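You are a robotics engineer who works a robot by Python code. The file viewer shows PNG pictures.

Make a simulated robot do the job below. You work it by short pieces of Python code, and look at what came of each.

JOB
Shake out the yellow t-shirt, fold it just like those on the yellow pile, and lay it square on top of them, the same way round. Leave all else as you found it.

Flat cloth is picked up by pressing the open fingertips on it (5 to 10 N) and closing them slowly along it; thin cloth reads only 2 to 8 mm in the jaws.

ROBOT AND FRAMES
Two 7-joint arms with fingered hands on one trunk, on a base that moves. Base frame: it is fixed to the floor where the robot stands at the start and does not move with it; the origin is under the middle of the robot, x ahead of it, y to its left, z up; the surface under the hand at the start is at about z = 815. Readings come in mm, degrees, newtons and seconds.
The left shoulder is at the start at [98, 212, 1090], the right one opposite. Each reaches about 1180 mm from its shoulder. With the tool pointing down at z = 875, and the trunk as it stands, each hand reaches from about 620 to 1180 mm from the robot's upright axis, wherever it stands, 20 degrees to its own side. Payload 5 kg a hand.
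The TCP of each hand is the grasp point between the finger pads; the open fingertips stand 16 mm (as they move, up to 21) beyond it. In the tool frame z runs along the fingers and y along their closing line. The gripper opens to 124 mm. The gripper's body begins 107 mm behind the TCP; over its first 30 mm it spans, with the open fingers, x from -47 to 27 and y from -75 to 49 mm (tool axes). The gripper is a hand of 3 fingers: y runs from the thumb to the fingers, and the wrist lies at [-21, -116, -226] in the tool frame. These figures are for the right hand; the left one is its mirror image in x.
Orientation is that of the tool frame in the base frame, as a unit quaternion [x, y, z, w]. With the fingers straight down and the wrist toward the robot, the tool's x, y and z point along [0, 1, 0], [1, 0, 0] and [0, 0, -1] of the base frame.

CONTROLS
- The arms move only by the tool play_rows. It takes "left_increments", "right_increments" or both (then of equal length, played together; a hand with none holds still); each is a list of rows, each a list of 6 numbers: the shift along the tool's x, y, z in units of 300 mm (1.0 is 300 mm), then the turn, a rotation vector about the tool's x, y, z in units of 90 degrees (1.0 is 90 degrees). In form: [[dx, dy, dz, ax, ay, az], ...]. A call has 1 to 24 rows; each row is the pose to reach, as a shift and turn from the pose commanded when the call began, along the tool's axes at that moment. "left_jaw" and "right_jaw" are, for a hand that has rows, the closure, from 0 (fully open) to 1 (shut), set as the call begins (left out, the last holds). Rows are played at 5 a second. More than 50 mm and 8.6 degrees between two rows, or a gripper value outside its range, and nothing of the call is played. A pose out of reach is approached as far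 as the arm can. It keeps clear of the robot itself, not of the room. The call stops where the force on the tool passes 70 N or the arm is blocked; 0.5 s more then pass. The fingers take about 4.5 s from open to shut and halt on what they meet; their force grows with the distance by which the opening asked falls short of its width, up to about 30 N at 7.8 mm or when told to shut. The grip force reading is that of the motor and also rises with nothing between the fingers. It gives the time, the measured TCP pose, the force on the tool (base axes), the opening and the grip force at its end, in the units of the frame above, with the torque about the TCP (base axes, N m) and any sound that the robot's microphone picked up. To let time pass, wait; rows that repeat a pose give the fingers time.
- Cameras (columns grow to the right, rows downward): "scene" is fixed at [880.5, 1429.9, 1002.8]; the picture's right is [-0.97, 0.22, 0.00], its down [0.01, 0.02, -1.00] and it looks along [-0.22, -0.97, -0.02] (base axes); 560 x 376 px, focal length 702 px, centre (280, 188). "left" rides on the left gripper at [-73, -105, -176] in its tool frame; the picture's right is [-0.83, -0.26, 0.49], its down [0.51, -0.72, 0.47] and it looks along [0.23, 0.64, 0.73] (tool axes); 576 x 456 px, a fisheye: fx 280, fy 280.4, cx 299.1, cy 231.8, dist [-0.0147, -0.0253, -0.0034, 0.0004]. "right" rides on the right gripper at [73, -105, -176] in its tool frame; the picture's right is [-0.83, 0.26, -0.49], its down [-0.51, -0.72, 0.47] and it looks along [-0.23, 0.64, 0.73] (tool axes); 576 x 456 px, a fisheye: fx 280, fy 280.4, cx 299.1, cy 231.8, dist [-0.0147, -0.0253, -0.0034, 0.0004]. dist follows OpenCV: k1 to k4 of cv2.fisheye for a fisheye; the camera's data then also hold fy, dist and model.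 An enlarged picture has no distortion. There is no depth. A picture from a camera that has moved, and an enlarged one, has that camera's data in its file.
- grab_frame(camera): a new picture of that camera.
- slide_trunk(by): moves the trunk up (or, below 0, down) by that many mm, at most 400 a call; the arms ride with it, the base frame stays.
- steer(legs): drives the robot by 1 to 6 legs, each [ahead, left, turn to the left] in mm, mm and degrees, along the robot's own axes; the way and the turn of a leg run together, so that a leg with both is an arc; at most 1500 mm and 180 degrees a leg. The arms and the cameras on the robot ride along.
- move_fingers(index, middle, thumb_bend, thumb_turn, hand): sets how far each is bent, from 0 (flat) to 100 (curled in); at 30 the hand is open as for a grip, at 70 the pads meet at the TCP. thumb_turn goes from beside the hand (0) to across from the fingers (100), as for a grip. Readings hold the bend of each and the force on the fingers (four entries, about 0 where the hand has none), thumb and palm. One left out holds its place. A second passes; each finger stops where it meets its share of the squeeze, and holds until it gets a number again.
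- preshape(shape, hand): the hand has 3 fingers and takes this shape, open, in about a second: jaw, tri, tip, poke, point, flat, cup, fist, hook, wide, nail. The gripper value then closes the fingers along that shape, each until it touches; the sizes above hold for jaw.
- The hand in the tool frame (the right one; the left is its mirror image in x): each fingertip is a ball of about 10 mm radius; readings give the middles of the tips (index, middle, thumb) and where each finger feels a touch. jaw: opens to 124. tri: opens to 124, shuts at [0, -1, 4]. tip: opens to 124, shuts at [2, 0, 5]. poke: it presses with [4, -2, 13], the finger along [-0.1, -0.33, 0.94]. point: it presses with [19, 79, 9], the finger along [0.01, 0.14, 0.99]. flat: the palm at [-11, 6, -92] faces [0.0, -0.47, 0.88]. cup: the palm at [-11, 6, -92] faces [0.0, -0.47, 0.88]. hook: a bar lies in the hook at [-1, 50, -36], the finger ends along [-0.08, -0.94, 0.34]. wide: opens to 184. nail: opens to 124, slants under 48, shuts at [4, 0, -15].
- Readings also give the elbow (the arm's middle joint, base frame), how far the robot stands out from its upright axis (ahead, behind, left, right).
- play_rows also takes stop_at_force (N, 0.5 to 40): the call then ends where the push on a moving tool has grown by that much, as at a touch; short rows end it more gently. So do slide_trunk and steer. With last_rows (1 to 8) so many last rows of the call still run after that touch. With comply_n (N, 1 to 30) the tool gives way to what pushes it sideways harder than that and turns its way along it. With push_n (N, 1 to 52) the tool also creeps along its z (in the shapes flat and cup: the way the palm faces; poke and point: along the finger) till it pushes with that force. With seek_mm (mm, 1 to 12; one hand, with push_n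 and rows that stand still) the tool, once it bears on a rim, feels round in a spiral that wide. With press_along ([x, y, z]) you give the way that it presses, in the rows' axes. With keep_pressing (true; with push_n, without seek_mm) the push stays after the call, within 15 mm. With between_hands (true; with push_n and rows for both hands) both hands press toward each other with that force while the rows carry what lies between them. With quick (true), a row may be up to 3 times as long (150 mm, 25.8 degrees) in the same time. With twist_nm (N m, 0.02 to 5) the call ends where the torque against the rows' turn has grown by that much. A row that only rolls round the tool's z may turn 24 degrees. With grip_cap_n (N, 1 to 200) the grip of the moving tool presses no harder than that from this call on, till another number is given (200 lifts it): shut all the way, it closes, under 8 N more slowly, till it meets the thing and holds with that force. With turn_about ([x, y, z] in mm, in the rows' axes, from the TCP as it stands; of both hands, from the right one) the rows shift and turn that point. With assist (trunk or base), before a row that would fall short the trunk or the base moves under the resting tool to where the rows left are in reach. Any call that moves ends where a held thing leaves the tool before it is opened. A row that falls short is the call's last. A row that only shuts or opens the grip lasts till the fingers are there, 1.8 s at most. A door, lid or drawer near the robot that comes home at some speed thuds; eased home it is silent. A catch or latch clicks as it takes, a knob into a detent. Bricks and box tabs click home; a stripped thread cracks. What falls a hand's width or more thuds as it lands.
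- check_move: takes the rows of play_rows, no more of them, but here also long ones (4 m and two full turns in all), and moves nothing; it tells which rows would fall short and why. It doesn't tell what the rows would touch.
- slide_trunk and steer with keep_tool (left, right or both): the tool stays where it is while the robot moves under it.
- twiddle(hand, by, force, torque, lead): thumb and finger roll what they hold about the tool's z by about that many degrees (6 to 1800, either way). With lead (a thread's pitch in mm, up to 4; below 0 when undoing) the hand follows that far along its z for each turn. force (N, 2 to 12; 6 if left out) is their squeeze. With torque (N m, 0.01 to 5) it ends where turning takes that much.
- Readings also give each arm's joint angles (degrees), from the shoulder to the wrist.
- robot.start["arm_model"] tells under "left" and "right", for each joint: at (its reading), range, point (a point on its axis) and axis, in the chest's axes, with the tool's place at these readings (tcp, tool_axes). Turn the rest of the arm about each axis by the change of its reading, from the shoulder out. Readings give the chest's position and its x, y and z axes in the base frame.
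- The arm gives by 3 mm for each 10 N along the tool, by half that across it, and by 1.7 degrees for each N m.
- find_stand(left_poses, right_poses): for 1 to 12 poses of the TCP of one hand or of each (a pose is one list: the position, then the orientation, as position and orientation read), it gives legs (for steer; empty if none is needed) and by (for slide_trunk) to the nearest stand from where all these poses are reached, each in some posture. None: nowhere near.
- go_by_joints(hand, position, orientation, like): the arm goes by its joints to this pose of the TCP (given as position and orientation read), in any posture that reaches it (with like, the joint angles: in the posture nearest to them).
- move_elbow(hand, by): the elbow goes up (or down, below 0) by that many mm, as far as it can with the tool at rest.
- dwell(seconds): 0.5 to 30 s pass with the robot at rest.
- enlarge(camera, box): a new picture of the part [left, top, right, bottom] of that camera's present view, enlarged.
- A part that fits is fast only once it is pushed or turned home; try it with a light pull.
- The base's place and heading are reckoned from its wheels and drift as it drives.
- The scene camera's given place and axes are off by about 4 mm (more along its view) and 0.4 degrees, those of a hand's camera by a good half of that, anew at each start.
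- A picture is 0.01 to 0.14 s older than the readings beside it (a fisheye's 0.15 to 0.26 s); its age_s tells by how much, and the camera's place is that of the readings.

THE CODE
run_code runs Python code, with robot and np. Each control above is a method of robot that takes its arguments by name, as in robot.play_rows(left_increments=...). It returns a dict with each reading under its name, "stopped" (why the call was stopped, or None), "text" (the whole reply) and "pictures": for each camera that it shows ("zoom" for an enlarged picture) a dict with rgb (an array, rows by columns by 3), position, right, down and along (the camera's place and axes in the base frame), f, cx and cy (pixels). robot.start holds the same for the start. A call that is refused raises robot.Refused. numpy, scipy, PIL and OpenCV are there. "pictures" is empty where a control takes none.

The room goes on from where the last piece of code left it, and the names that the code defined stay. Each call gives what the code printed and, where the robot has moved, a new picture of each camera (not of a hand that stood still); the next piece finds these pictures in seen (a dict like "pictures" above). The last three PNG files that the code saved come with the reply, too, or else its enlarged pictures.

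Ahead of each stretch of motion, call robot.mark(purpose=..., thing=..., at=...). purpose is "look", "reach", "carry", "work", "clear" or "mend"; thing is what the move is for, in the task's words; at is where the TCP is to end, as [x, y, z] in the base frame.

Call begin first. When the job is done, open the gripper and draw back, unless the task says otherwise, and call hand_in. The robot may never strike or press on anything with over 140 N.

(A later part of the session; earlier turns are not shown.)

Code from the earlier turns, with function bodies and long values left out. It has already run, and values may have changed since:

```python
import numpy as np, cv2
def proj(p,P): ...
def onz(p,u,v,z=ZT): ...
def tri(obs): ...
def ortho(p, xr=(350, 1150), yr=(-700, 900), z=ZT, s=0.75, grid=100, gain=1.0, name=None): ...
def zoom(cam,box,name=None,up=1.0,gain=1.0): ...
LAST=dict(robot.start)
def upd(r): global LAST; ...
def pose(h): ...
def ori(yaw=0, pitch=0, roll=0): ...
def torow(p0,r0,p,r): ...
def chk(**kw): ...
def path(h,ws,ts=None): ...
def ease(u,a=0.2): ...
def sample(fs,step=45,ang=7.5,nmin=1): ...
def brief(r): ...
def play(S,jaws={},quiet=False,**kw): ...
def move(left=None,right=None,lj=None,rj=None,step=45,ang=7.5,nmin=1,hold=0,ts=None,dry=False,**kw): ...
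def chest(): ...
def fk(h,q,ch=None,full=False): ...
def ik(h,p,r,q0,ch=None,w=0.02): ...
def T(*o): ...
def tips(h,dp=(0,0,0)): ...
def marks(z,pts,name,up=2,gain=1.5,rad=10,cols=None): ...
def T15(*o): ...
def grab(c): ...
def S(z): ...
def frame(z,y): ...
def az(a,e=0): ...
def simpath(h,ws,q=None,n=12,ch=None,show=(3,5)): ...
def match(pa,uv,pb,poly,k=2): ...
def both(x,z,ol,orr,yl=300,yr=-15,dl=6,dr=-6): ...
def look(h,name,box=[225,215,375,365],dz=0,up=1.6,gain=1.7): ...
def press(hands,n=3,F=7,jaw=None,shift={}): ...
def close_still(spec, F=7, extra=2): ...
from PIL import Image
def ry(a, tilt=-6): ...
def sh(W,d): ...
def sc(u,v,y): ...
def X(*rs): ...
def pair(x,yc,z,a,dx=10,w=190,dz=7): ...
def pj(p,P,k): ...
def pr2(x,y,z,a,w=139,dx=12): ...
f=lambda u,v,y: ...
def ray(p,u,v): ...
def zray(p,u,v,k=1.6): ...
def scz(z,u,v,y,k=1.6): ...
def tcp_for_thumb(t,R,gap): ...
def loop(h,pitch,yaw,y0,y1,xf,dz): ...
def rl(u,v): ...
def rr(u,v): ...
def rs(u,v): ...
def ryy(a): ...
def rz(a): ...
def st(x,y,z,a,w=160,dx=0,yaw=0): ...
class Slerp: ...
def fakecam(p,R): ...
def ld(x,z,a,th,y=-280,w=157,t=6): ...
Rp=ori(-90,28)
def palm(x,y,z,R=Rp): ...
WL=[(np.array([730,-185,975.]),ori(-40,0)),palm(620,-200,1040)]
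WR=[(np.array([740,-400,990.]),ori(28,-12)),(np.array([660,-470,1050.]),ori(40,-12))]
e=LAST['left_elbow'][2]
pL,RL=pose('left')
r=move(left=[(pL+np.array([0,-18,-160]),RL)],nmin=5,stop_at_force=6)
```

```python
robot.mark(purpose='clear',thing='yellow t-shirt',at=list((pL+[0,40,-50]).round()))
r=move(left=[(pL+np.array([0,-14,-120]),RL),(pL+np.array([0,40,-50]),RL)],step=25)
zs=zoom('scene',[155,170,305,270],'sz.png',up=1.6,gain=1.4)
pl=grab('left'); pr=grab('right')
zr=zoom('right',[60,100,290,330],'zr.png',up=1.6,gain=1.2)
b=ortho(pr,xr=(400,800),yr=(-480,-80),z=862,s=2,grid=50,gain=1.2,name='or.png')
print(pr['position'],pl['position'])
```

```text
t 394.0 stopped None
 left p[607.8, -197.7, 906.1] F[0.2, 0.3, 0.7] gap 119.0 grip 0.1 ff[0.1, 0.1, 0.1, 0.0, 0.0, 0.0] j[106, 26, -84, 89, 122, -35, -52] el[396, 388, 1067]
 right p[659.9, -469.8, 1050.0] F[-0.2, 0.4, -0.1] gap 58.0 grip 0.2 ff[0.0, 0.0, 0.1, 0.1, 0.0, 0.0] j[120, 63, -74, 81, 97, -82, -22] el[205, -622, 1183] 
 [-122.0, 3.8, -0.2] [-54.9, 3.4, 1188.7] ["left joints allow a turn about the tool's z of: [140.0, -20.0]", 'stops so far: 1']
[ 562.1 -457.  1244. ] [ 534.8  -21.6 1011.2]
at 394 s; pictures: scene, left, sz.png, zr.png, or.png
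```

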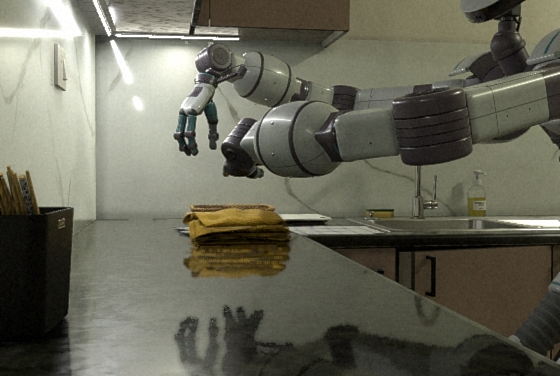

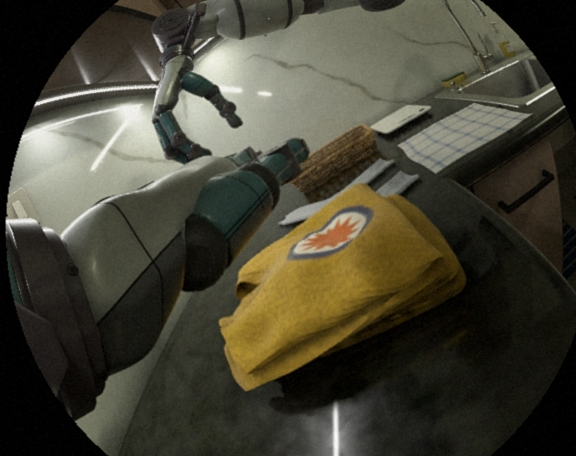

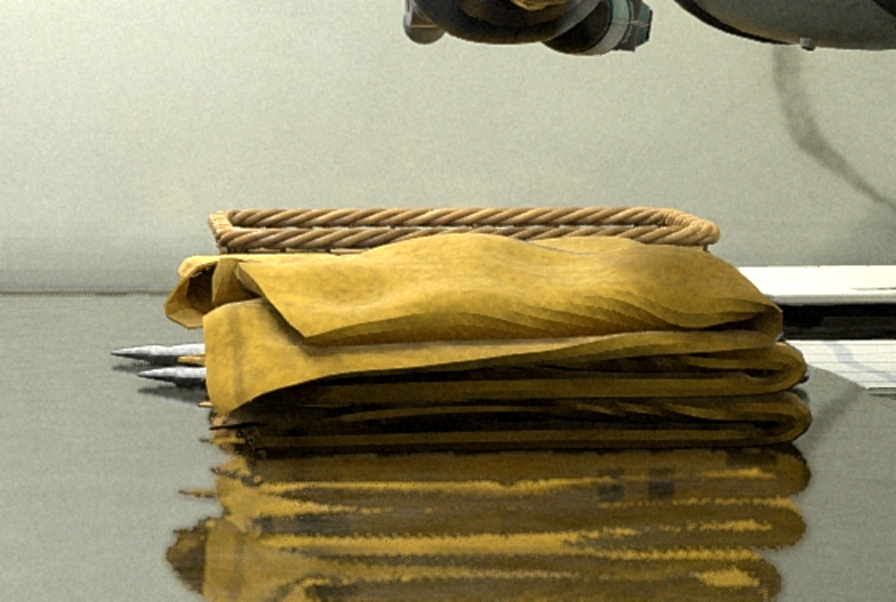

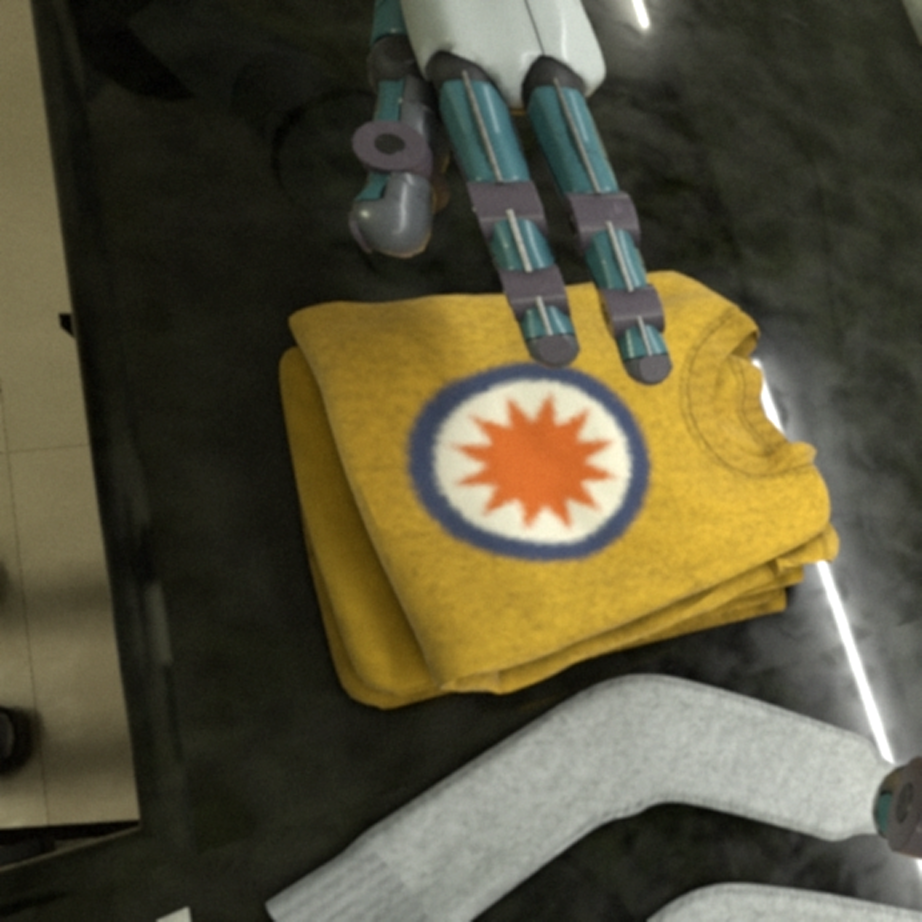

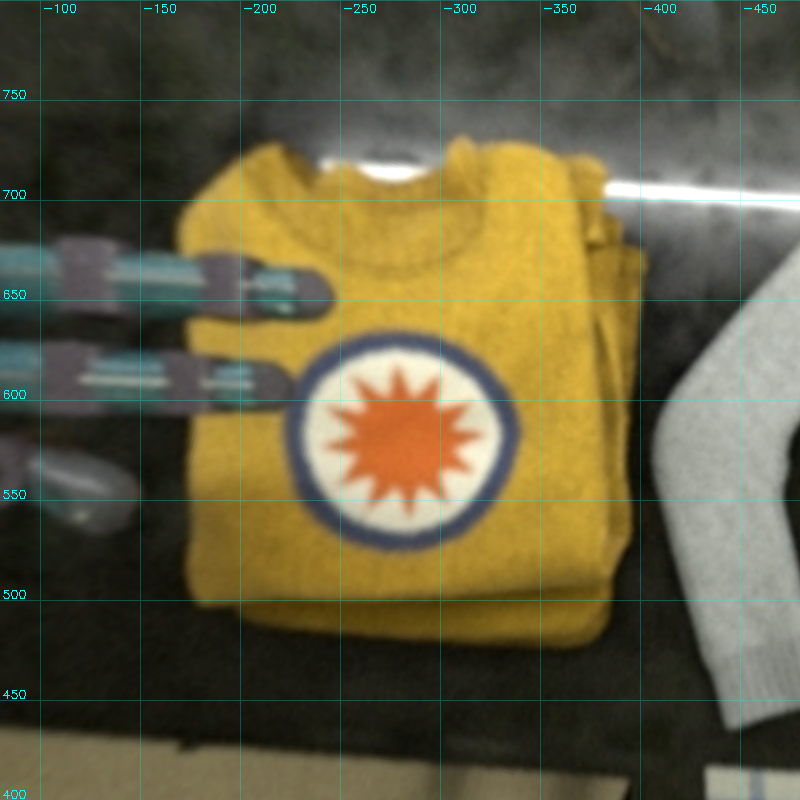

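```python
Rq=ori(-12,28)
WL=[(np.array([575,-215,985.]),ori(-60,25)),(np.array([520,-300,965.]),ori(-25,27)),(np.array([508,-338,925.]),Rq)]
simpath('left',WL+[(np.array([508,-338,886.]),Rq),(np.array([490,-333,895.]),Rq)],n=8)
move(left=WL,dry=True,step=30)
```

```text
[ 597. -201.  948.] [121  28 -99  98 112 -18 -26] 0.0 [[403, 405, 1169], [579, 6, 1096]]
   [ 585. -208.  977.] [114  29 -87 106  67 -30  19] 0.0 [[397, 411, 1122], [529, -12, 1130]]
   [ 571. -218.  985.] [108  26 -80 112  46 -44  40] 0.0 [[398, 393, 1084], [480, -38, 1140]]
   [ 553. -240.  982.] [104  21 -78 116  30 -59  54] 0.0 [[404, 354, 1051], [428, -80, 1134]]
   [ 534. -271.  975.] [102  14 -79 116  19 -74  65] 0.0 [[412, 295, 1029], [379, -137, 1125]]
   [ 519. -303.  964.] [101   6 -81 114  11 -88  73] 0.0 [[414, 226, 1014], [340, -199, 1112]]
   [ 508. -337.  929.] [ 98  -3 -85 107   3 -98  80] 0.0 [[402, 156, 993], [310, -270, 1074]]
   [ 490. -333.  895.] [  95   -2  -88  108    0 -100   83] 0.0 [[392, 157, 971], [291, -269, 1040]]
14 rows: every row is in reach
left fingertips at the last pose, as now bent (base frame): [[593.0, -373.0, 1008.0], [612.0, -345.0, 1007.0], [528.0, -399.0, 1008.0]]
at 394 s; pictures: scene
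```

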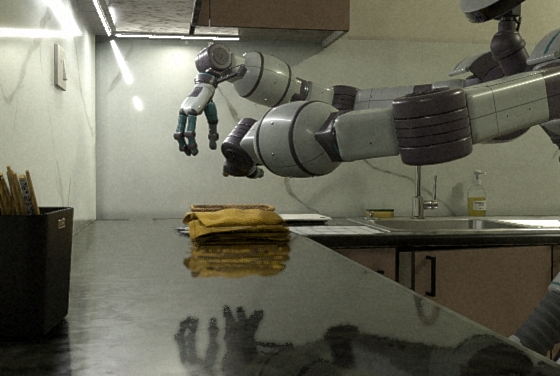

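```python
robot.mark(purpose='reach',thing='yellow t-shirt: its fold, to square it on the pile',at=[508,-338,886])
r=move(left=WL[:1],step=35,quiet=True)
r=robot.preshape(shape='jaw',hand='left'); upd(r)
r=move(left=WL[1:],lj=0.72,step=18)
print(tips('left').round(0))
zr=zoom('right',[60,170,220,330],'zr.png',up=1.6,gain=1.2)
zs=zoom('scene',[215,165,335,255],'sz.png',up=1.6,gain=1.4)
pl=grab('left')
Image.fromarray(pl['rgb']).resize((1152,912)).point(lambda v:min(255,v*1.4)).save('l.png')
```

```text
t 400.5 stopped None
 left p[508.3, -338.4, 924.4] F[0.0, -0.3, 0.2] gap 34.5 grip 0.0 ff[0.1, 0.0, 0.1, 0.1, 0.0, 0.1] j[106, -3, -92, 106, 10, -98, 90] el[422, 154, 1052]
 right p[659.9, -469.6, 1050.2] F[-0.1, 0.4, 0.1] gap 58.0 grip 0.0 ff[0.0, 0.0, 0.0, 0.0, 0.1, 0.1] j[120, 63, -74, 81, 97, -82, -22] el[205, -622, 1183] 
 [-122.1, 3.8, -0.2] [-54.8, 3.3, 1188.2] ["left joints allow a turn about the tool's z of: [90.0, -70.0]", 'stops so far: 1']
[[ 531. -352.  933.]
 [ 536. -329.  933.]
 [ 485. -333.  908.]]
at 401 s; pictures: scene, left, zr.png, sz.png, l.png
```

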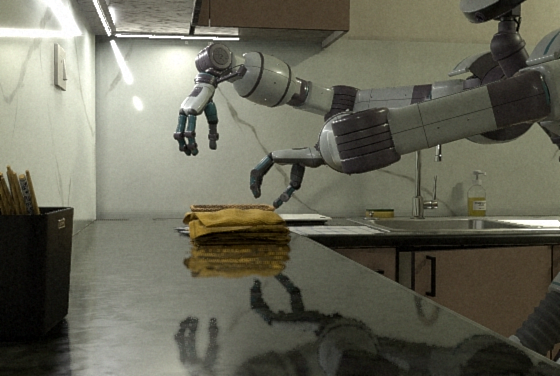

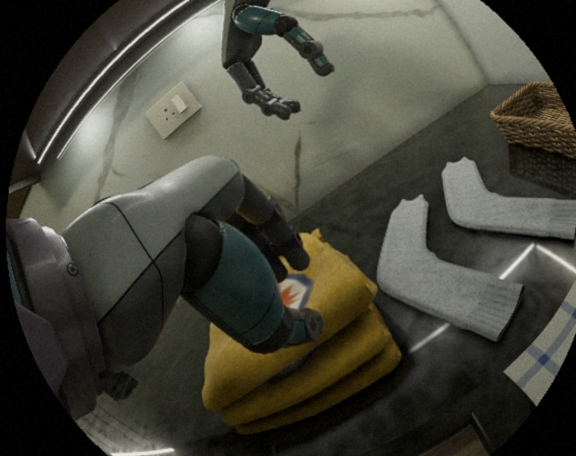

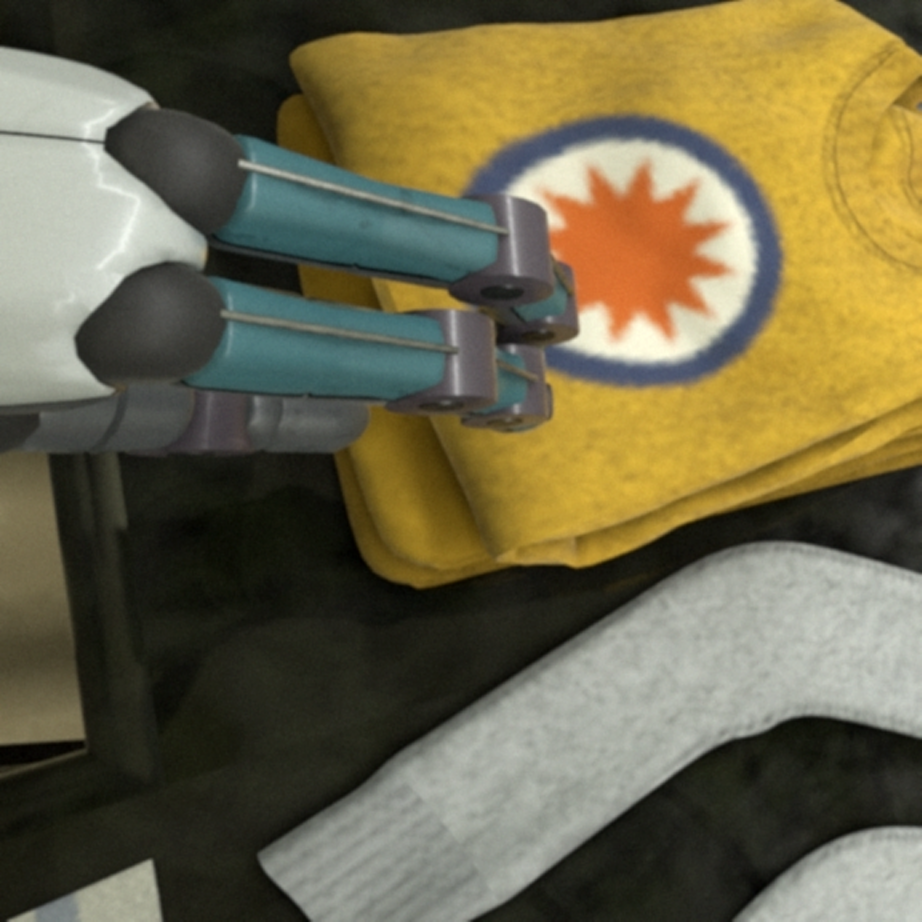

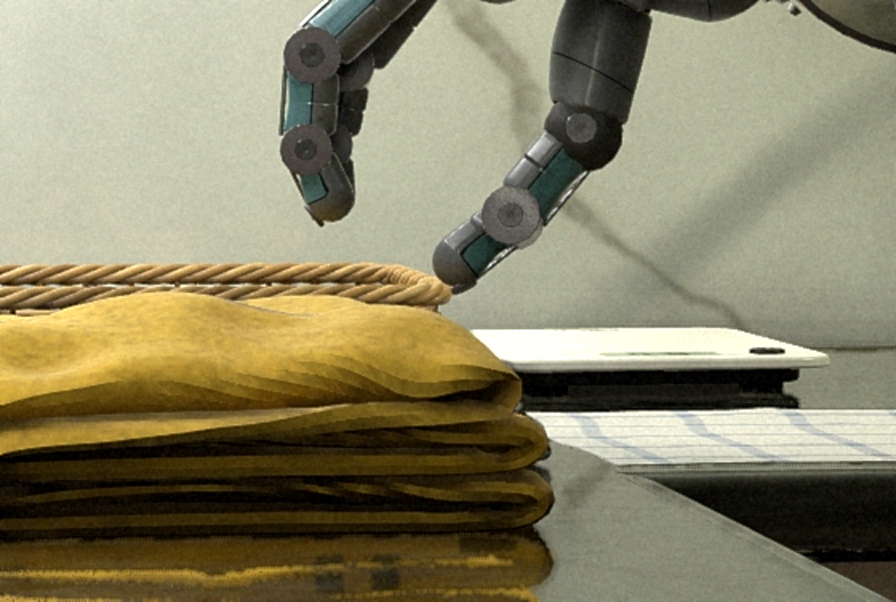

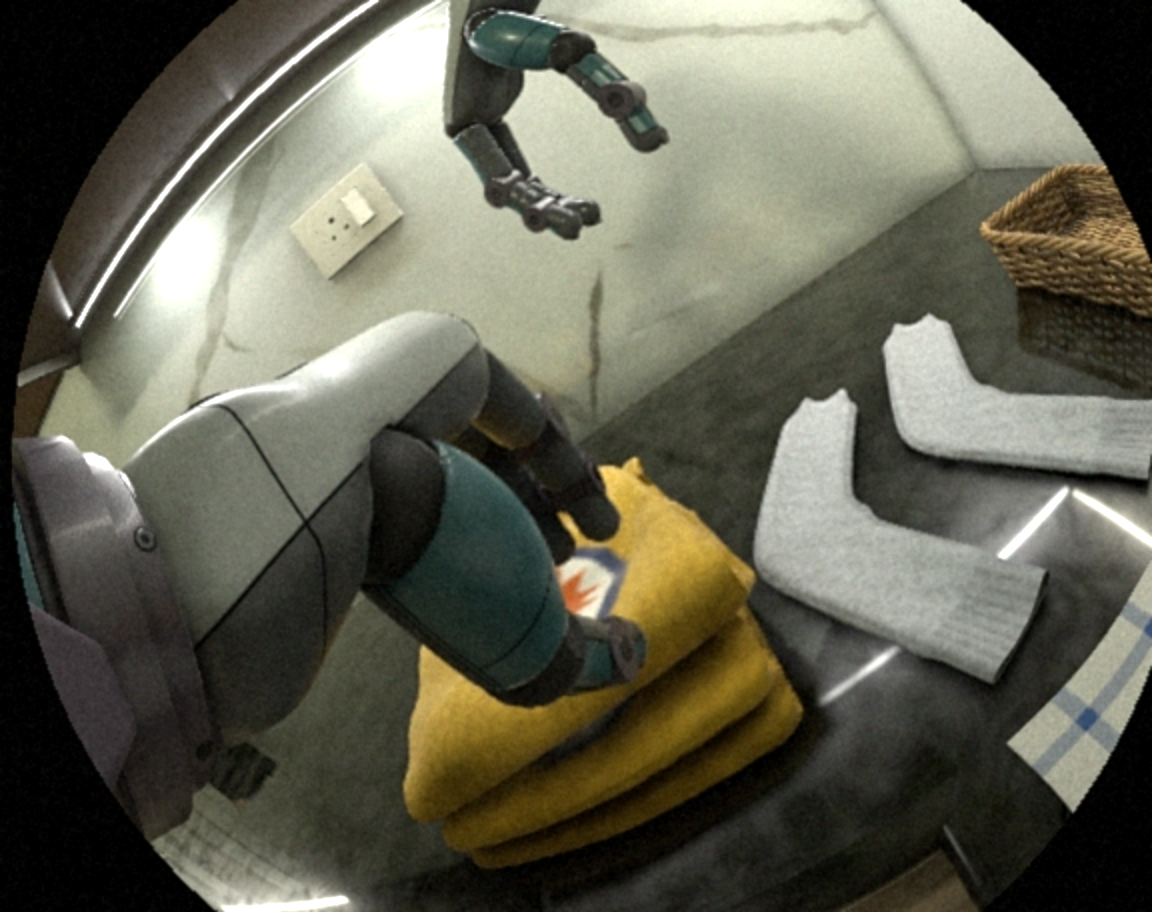

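```python
r=move(left=[(np.array([513,-339,897.]),Rq)],nmin=3,quiet=True)
r=move(left=[(np.array([513,-339,897.]),Rq)],lj=1.0,nmin=1,hold=7)
print(LAST['left_fingertips'])
robot.mark(purpose='work',thing='yellow t-shirt: square it on the pile',at=[488,-334,903])
r=move(left=[(np.array([507,-338,906.]),Rq),(np.array([490,-334,906.]),Rq)],step=6)
print(LAST['left_fingertips'])
zr=zoom('right',[40,100,290,350],'zr.png',up=1.6,gain=1.2)
zs=zoom('scene',[165,170,315,270],'sz.png',up=1.6,gain=1.4)
pl=grab('left'); pr=grab('right')
b=ortho(pr,xr=(400,800),yr=(-480,-80),z=862,s=2,grid=50,gain=1.2,name='or.png')
```

```text
t 403.6 stopped None
 left p[512.8, -338.4, 897.8] F[0.1, -0.2, 0.1] gap 0.0 grip 26.8 ff[0.1, 0.0, 0.0, 0.1, 0.0, 0.0] j[105, -2, -93, 105, 9, -96, 91] el[419, 156, 1040]
 right p[659.8, -469.6, 1050.2] F[0.0, 0.3, -0.1] gap 58.0 grip 0.1 ff[0.0, 0.1, 0.1, 0.0, 0.0, 0.0] j[120, 63, -74, 81, 97, -82, -22] el[205, -622, 1183] 
 [-122.1, 3.8, -0.2] [-54.8, 3.4, 1188.2] ["left joints allow a turn about the tool's z of: [90.0, -30.0]", 'stops so far: 1']
[[-7.7, 4.9, 4.9], [14.8, 2.6, 5.0], [-0.8, -9.0, 3.9]]
t 405.7 stopped None
 left p[489.5, -334.6, 905.8] F[0.2, -0.2, 0.2] gap 0.0 grip 2.8 ff[0.0, 0.0, 0.0, 0.0, 0.0, 0.0] j[105, -3, -94, 108, 8, -100, 92] el[419, 153, 1040]
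 right p[659.8, -469.7, 1050.3] F[-0.2, 0.3, 0.0] gap 58.0 grip 0.1 ff[0.0, 0.0, 0.0, 0.0, 0.0, 0.0] j[120, 63, -74, 81, 97, -82, -22] el[205, -622, 1182] 
 [-122.1, 3.8, -0.2] [-54.8, 3.3, 1187.5] ["left joints allow a turn about the tool's z of: [100.0, -20.0]", 'stops so far: 1']
[[-8.5, 7.7, 4.7], [14.8, 5.8, 4.7], [1.1, -7.4, 3.4]]
at 406 s; pictures: scene, left, zr.png, sz.png, or.png
```

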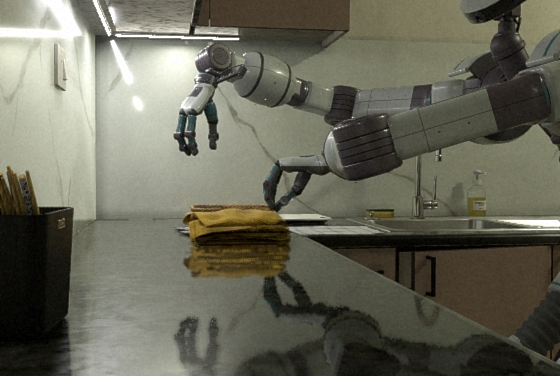

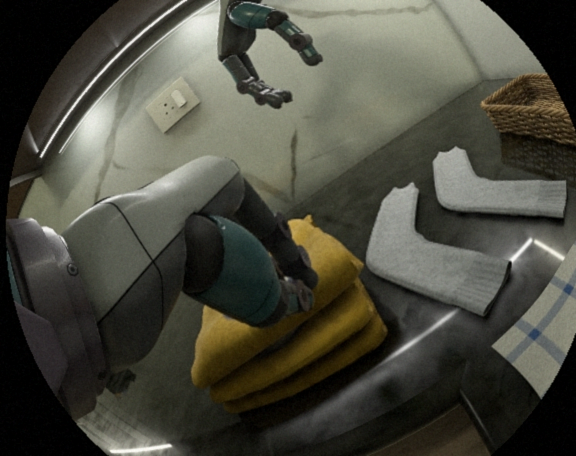

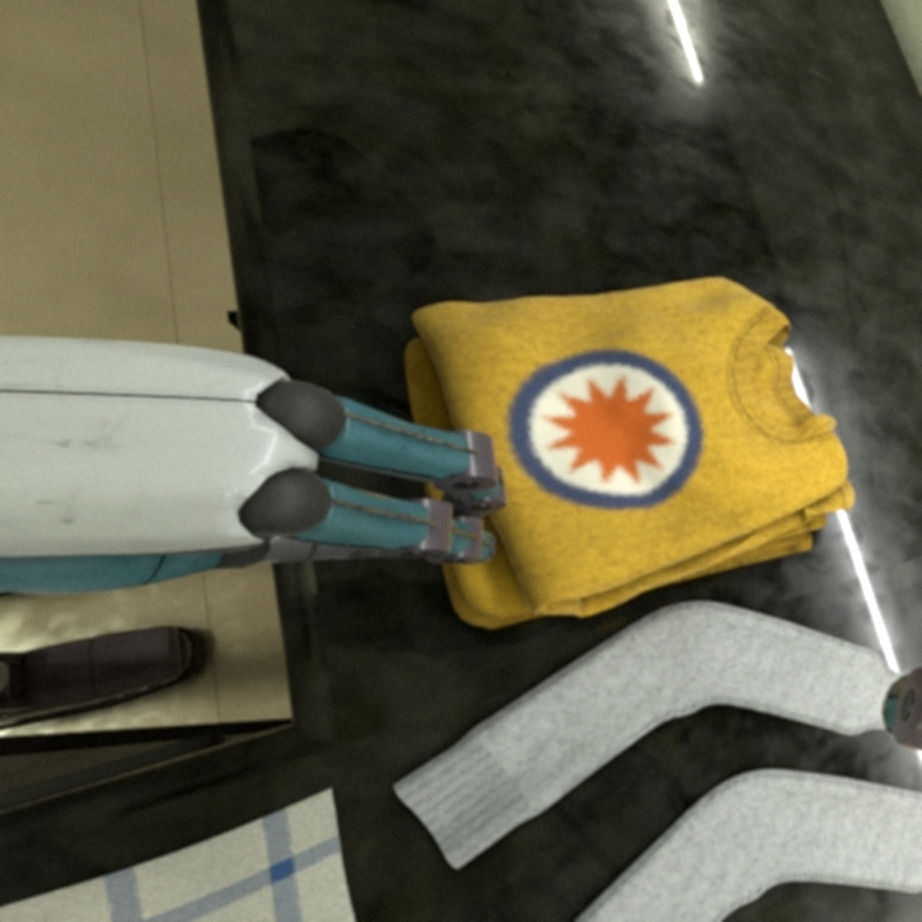

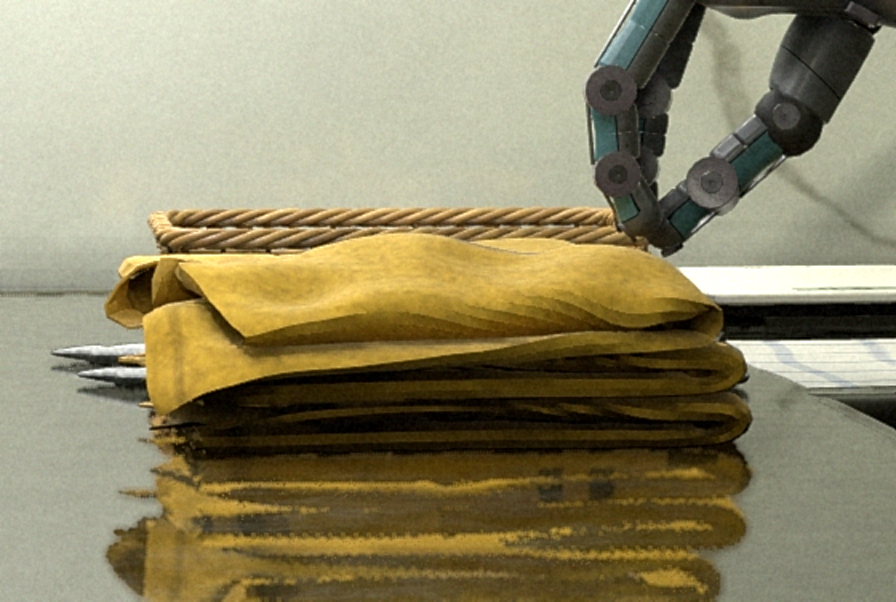

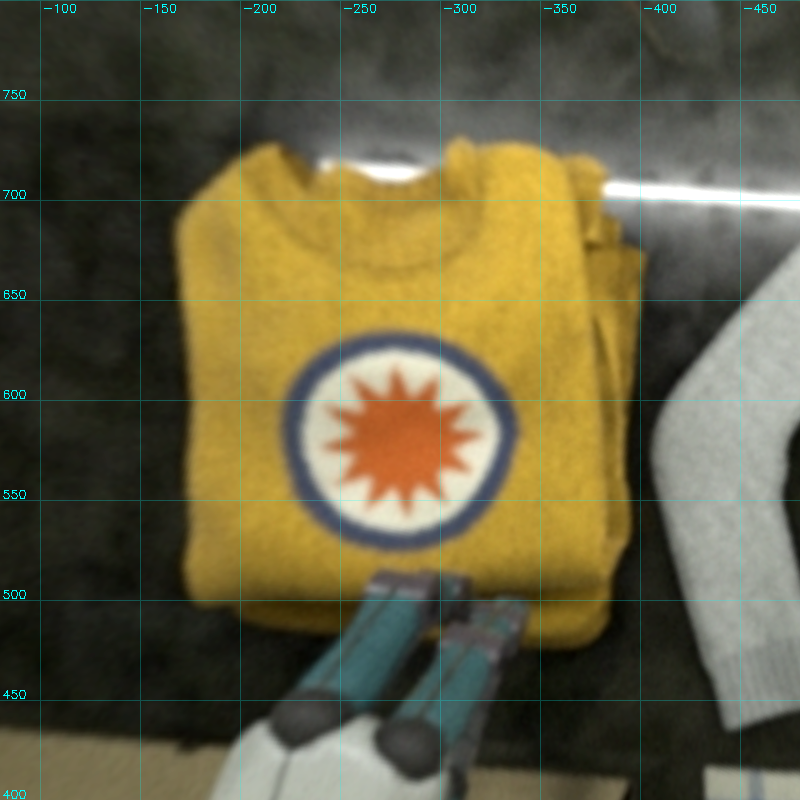

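```python
print('thumb told',tips('left').round(0),'scene',scz(zs,672,235,-333))
print('pile top L',scz(zs,690,338,-187))
zl=zoom('left',[290,200,420,380],'zl.png',up=1.8,gain=1.4)
zr2=zoom('right',[60,220,160,320],'zr2.png',up=1.6,gain=1.2)
print(pl['position'])
```

```text
thumb told [[ 497. -345.  905.]
 [ 500. -322.  904.]
 [ 485. -332.  899.]] scene [ 491. -333.  889.]
pile top L [ 516. -187.  857.]
[ 303.2 -368.8 1011. ]
at 406 s; pictures: zl.png, zr2.png
```

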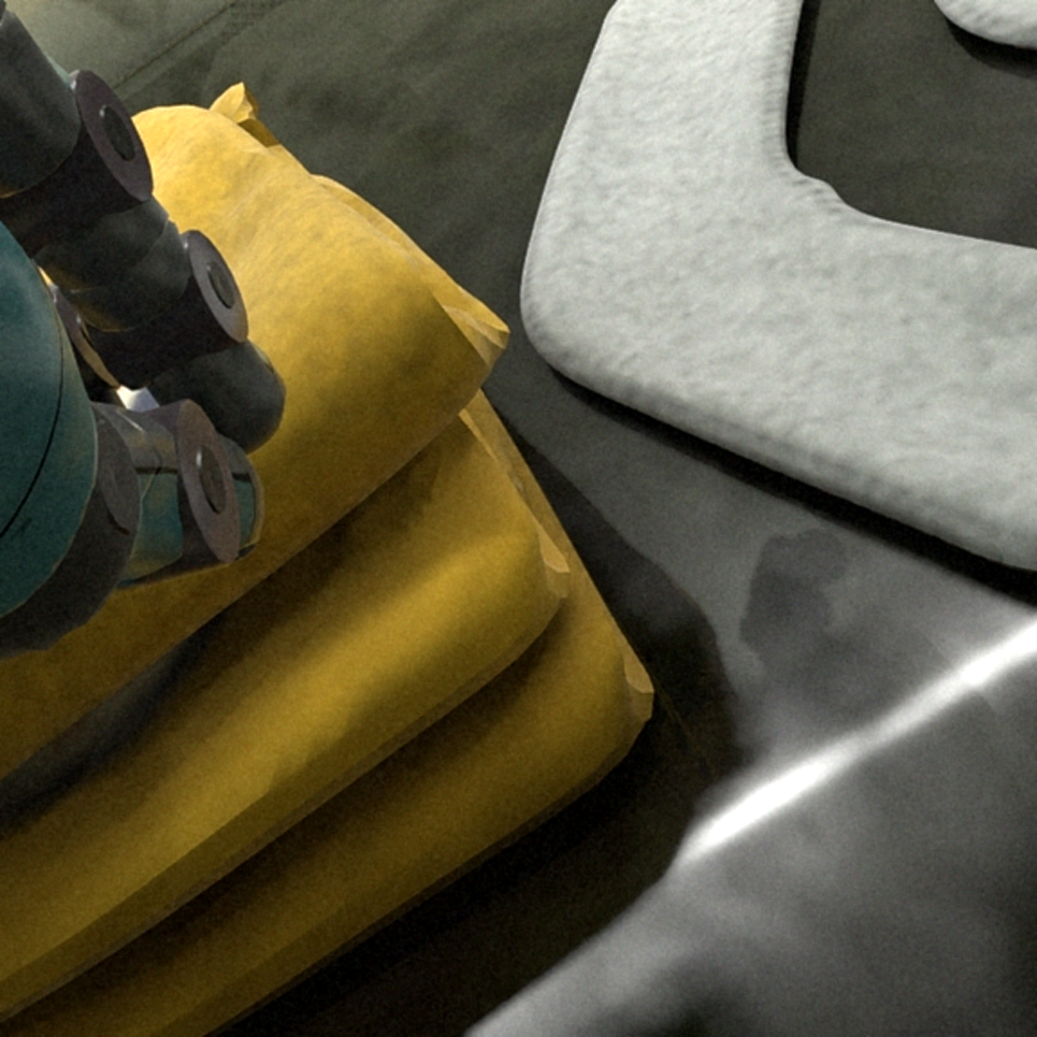

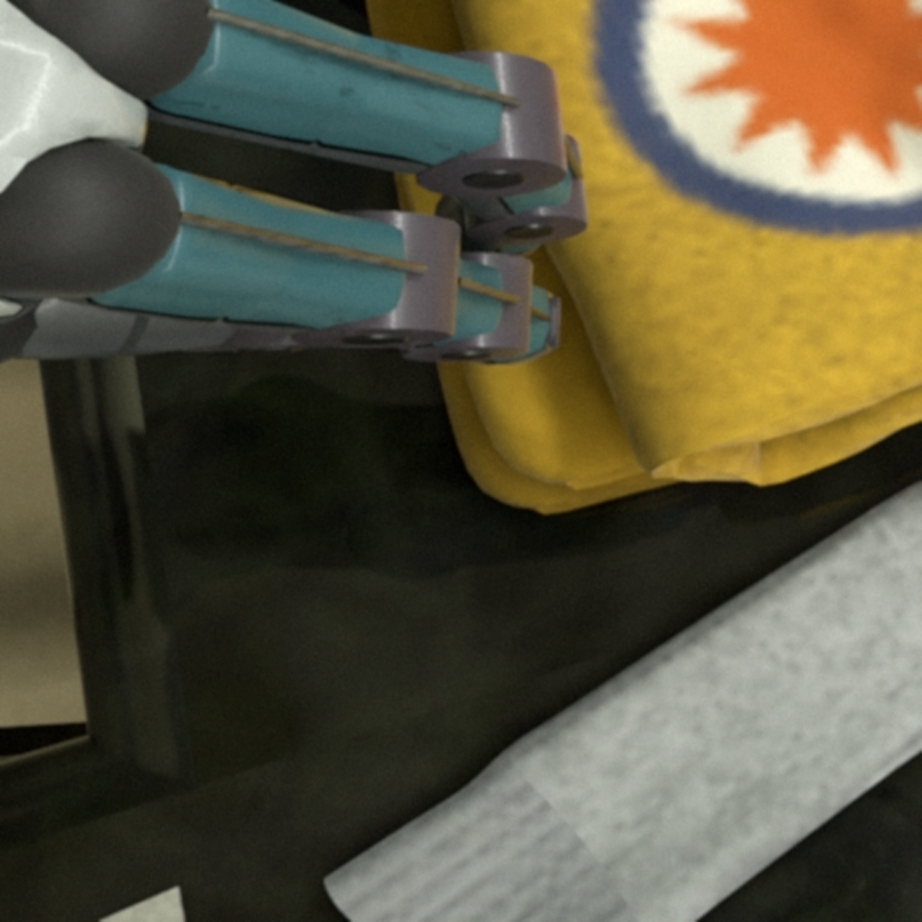

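```python
robot.mark(purpose='mend',thing='yellow t-shirt: its fold, to square it on the pile',at=[515,-339,884])
r=move(left=[(np.array([503,-337,916.]),Rq),(np.array([515,-339,912.]),Rq)],lj=0.64,nmin=8,quiet=True)
r=move(left=[(np.array([517,-339,895.]),Rq)],nmin=2,quiet=True)
zs=zoom('scene',[215,165,335,255],'sz0.png',up=1.6,gain=1.4)
r=move(left=[(np.array([516,-339,883.]),Rq)],lj=1.0,nmin=6,hold=5)
print(LAST['left_fingertips'])
zl=zoom('left',[240,220,420,400],'zl.png',up=1.7,gain=1.4)
zs=zoom('scene',[215,165,335,255],'sz.png',up=1.6,gain=1.4)
```

```text
t 411.3 stopped None
 left p[515.8, -339.3, 883.8] F[0.4, 0.2, 2.1] gap 0.0 grip 30.3 ff[0.1, 0.0, 0.1, 0.0, 0.1, 0.0] j[101, -3, -92, 104, 5, -96, 88] el[409, 156, 1010]
 right p[659.7, -469.6, 1050.2] F[-0.3, 0.5, -0.3] gap 58.0 grip 0.1 ff[0.1, 0.1, 0.0, 0.0, 0.0, 0.1] j[120, 63, -74, 81, 97, -82, -22] el[205, -622, 1182] 
 [-122.1, 3.8, -0.2] [-55.1, 3.4, 1187.5] ["left joints allow a turn about the tool's z of: [90.0, -30.0]", 'stops so far: 1']
[[-8.7, 3.4, 5.0], [15.5, 2.1, 5.3], [0.0, -16.0, 4.9]]
at 412 s; pictures: scene, left, sz0.png, zl.png, sz.png
```

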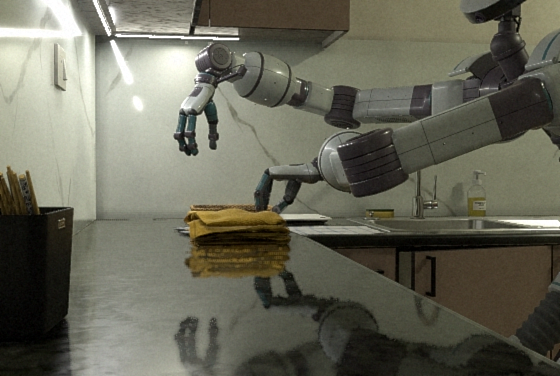

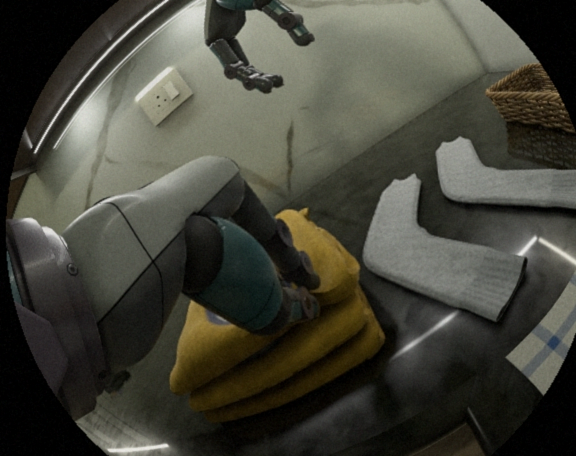

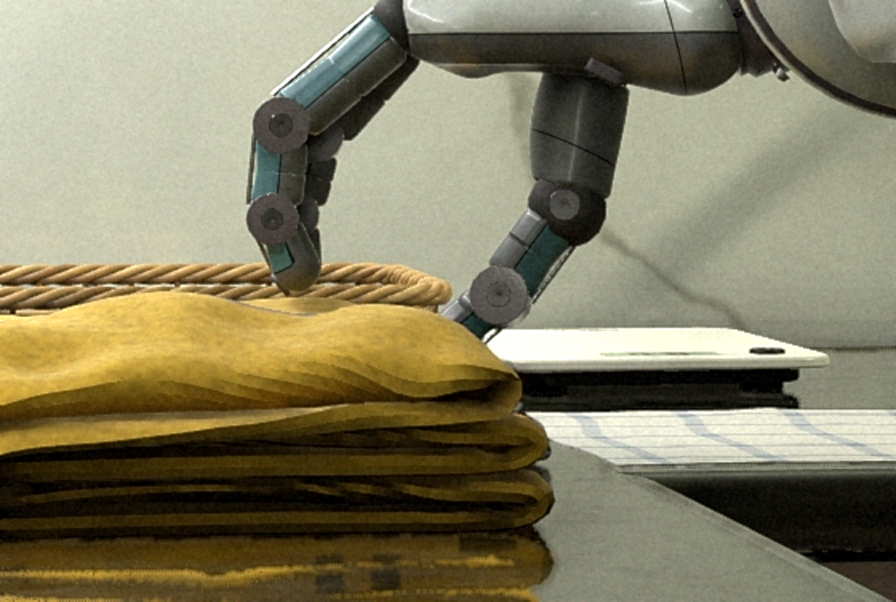

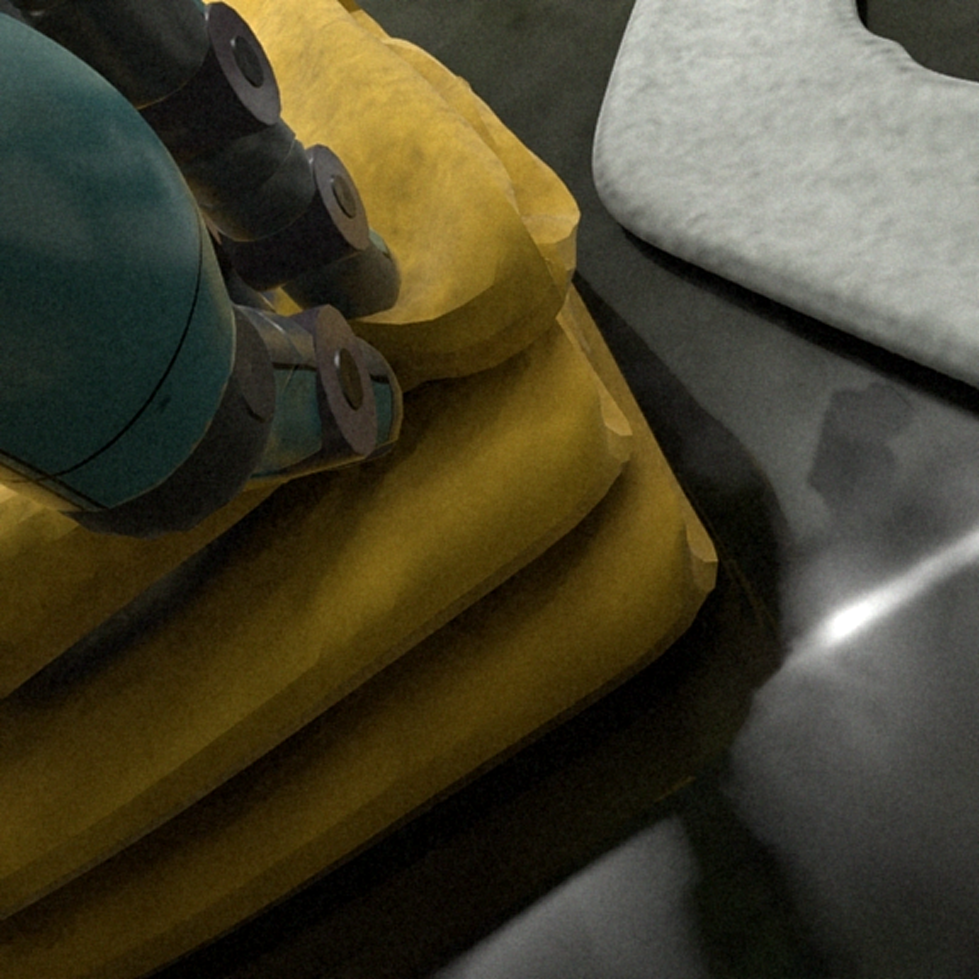

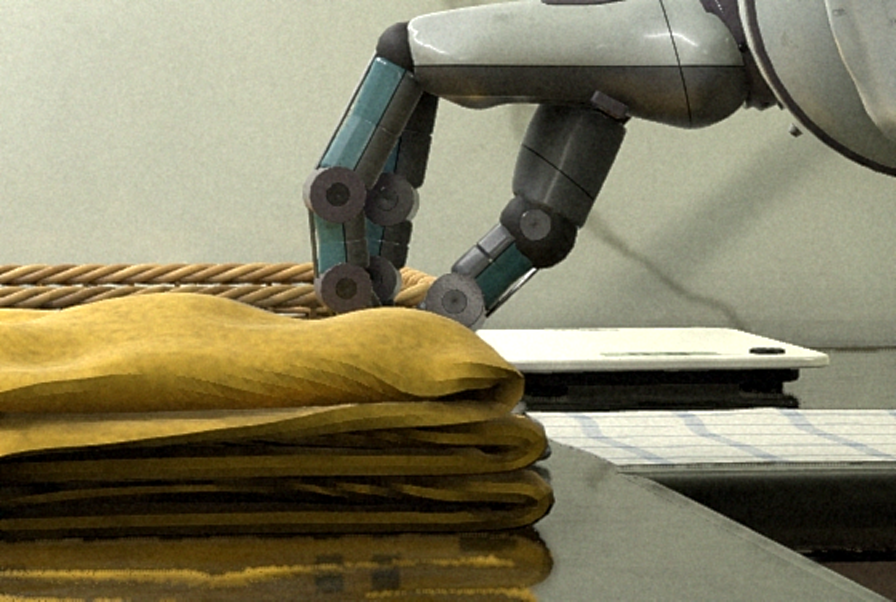

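```python
robot.mark(purpose='work',thing='yellow t-shirt: square it on the pile',at=[492,-335,893])
r=move(left=[(np.array([511,-338.5,894.]),Rq),(np.array([492,-335,894.]),Rq)],step=5)
print(LAST['left_fingertips'])
zs=zoom('scene',[165,170,315,270],'sz.png',up=1.6,gain=1.4)
pl=grab('left'); pr=grab('right')
b=ortho(pr,xr=(400,800),yr=(-480,-80),z=862,s=2,grid=50,gain=1.2,name='or.png')
zl=zoom('left',[170,200,420,450],'zl.png',up=1.7,gain=1.4)
```

```text
t 413.8 stopped None
 left p[492.6, -335.0, 893.6] F[0.5, 0.1, 0.1] gap 0.0 grip 29.7 ff[0.0, 0.0, 0.1, 0.0, 0.0, 0.1] j[101, -3, -92, 107, 5, -99, 89] el[409, 156, 1012]
 right p[659.9, -469.6, 1050.1] F[-0.1, 0.6, -0.1] gap 58.0 grip 0.0 ff[0.1, 0.1, 0.0, 0.0, 0.0, 0.0] j[120, 63, -74, 81, 97, -82, -22] el[205, -622, 1183] 
 [-122.0, 3.8, -0.2] [-54.9, 3.4, 1187.9] ["left joints allow a turn about the tool's z of: [100.0, -70.0]", 'stops so far: 1']
[[-9.9, 4.0, 5.1], [15.5, 2.1, 5.3], [-0.5, -14.9, 5.5]]
at 415 s; pictures: scene, left, sz.png, or.png, zl.png
```

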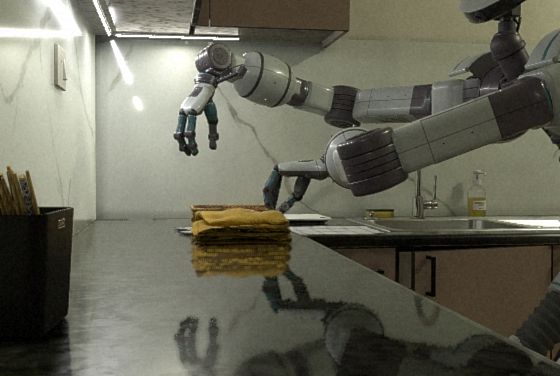

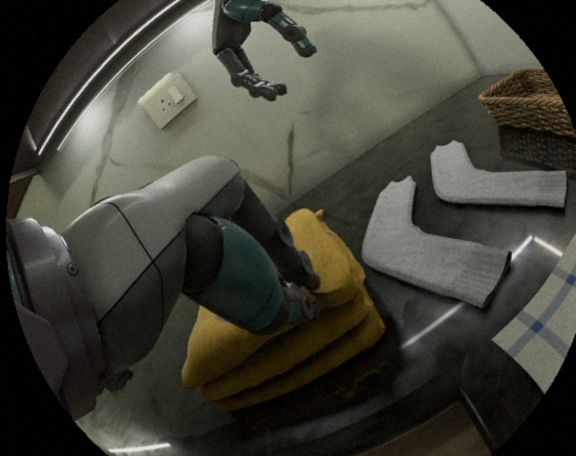

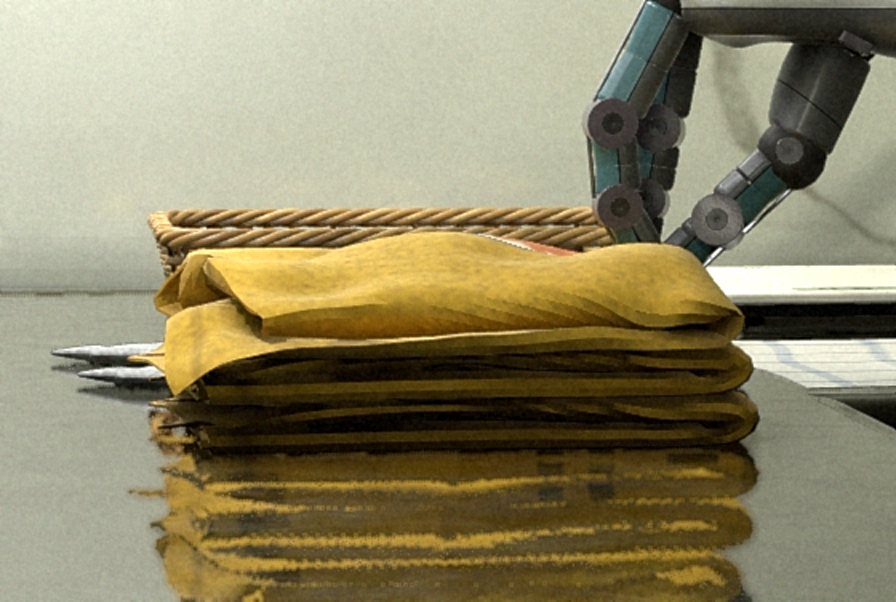

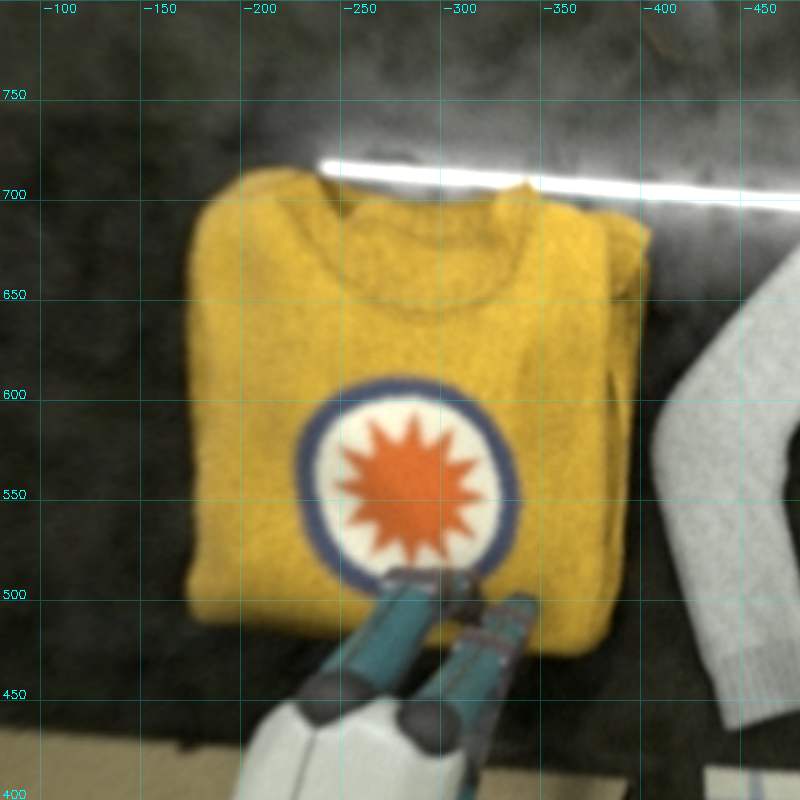

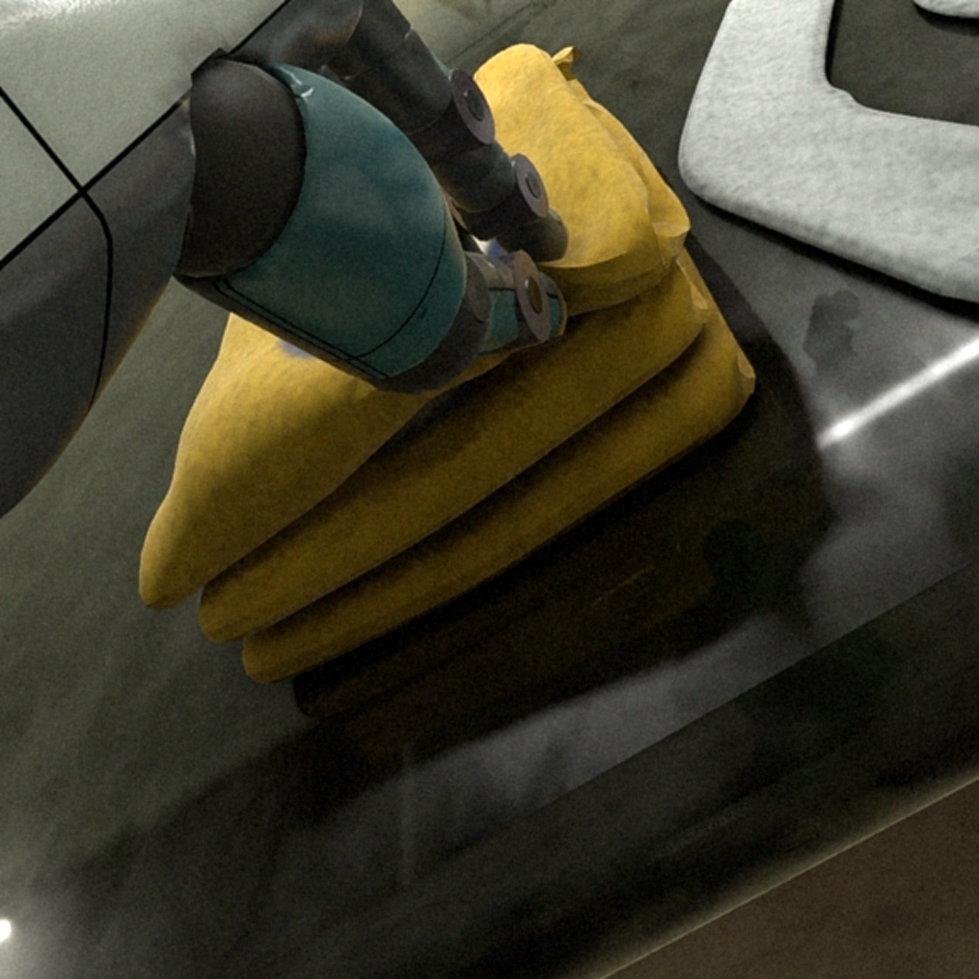

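```python
import inspect
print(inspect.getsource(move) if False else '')
print(pose('left'), pose('right'))
print(tips('left'))
print(LAST.keys() if hasattr(LAST,'keys') else LAST)
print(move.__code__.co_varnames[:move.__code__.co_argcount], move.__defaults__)
```

```text
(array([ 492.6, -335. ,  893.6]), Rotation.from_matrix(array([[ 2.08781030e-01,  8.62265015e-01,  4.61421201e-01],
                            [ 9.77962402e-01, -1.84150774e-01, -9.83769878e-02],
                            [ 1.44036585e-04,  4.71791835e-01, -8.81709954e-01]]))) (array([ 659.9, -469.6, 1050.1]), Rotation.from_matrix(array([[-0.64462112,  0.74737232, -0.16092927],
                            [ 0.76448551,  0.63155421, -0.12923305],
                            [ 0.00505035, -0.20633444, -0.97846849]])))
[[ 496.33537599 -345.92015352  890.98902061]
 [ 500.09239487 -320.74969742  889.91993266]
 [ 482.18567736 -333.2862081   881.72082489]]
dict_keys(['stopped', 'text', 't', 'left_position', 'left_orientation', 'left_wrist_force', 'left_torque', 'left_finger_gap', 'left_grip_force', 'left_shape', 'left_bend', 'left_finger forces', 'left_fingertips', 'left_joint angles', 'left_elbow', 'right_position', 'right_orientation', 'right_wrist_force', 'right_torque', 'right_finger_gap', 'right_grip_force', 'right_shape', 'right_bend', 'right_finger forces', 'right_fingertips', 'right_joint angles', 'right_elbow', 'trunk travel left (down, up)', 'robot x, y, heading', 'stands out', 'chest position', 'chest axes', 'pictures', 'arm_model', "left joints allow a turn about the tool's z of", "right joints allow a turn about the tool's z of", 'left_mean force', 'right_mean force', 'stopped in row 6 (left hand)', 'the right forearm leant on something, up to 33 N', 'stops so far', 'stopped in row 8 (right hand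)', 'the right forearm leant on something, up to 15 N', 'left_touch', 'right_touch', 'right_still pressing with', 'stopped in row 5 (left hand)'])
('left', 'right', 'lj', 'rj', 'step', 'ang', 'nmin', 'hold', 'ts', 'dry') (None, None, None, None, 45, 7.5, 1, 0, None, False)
at 415 s; pictures: none, as the robot has not moved
```

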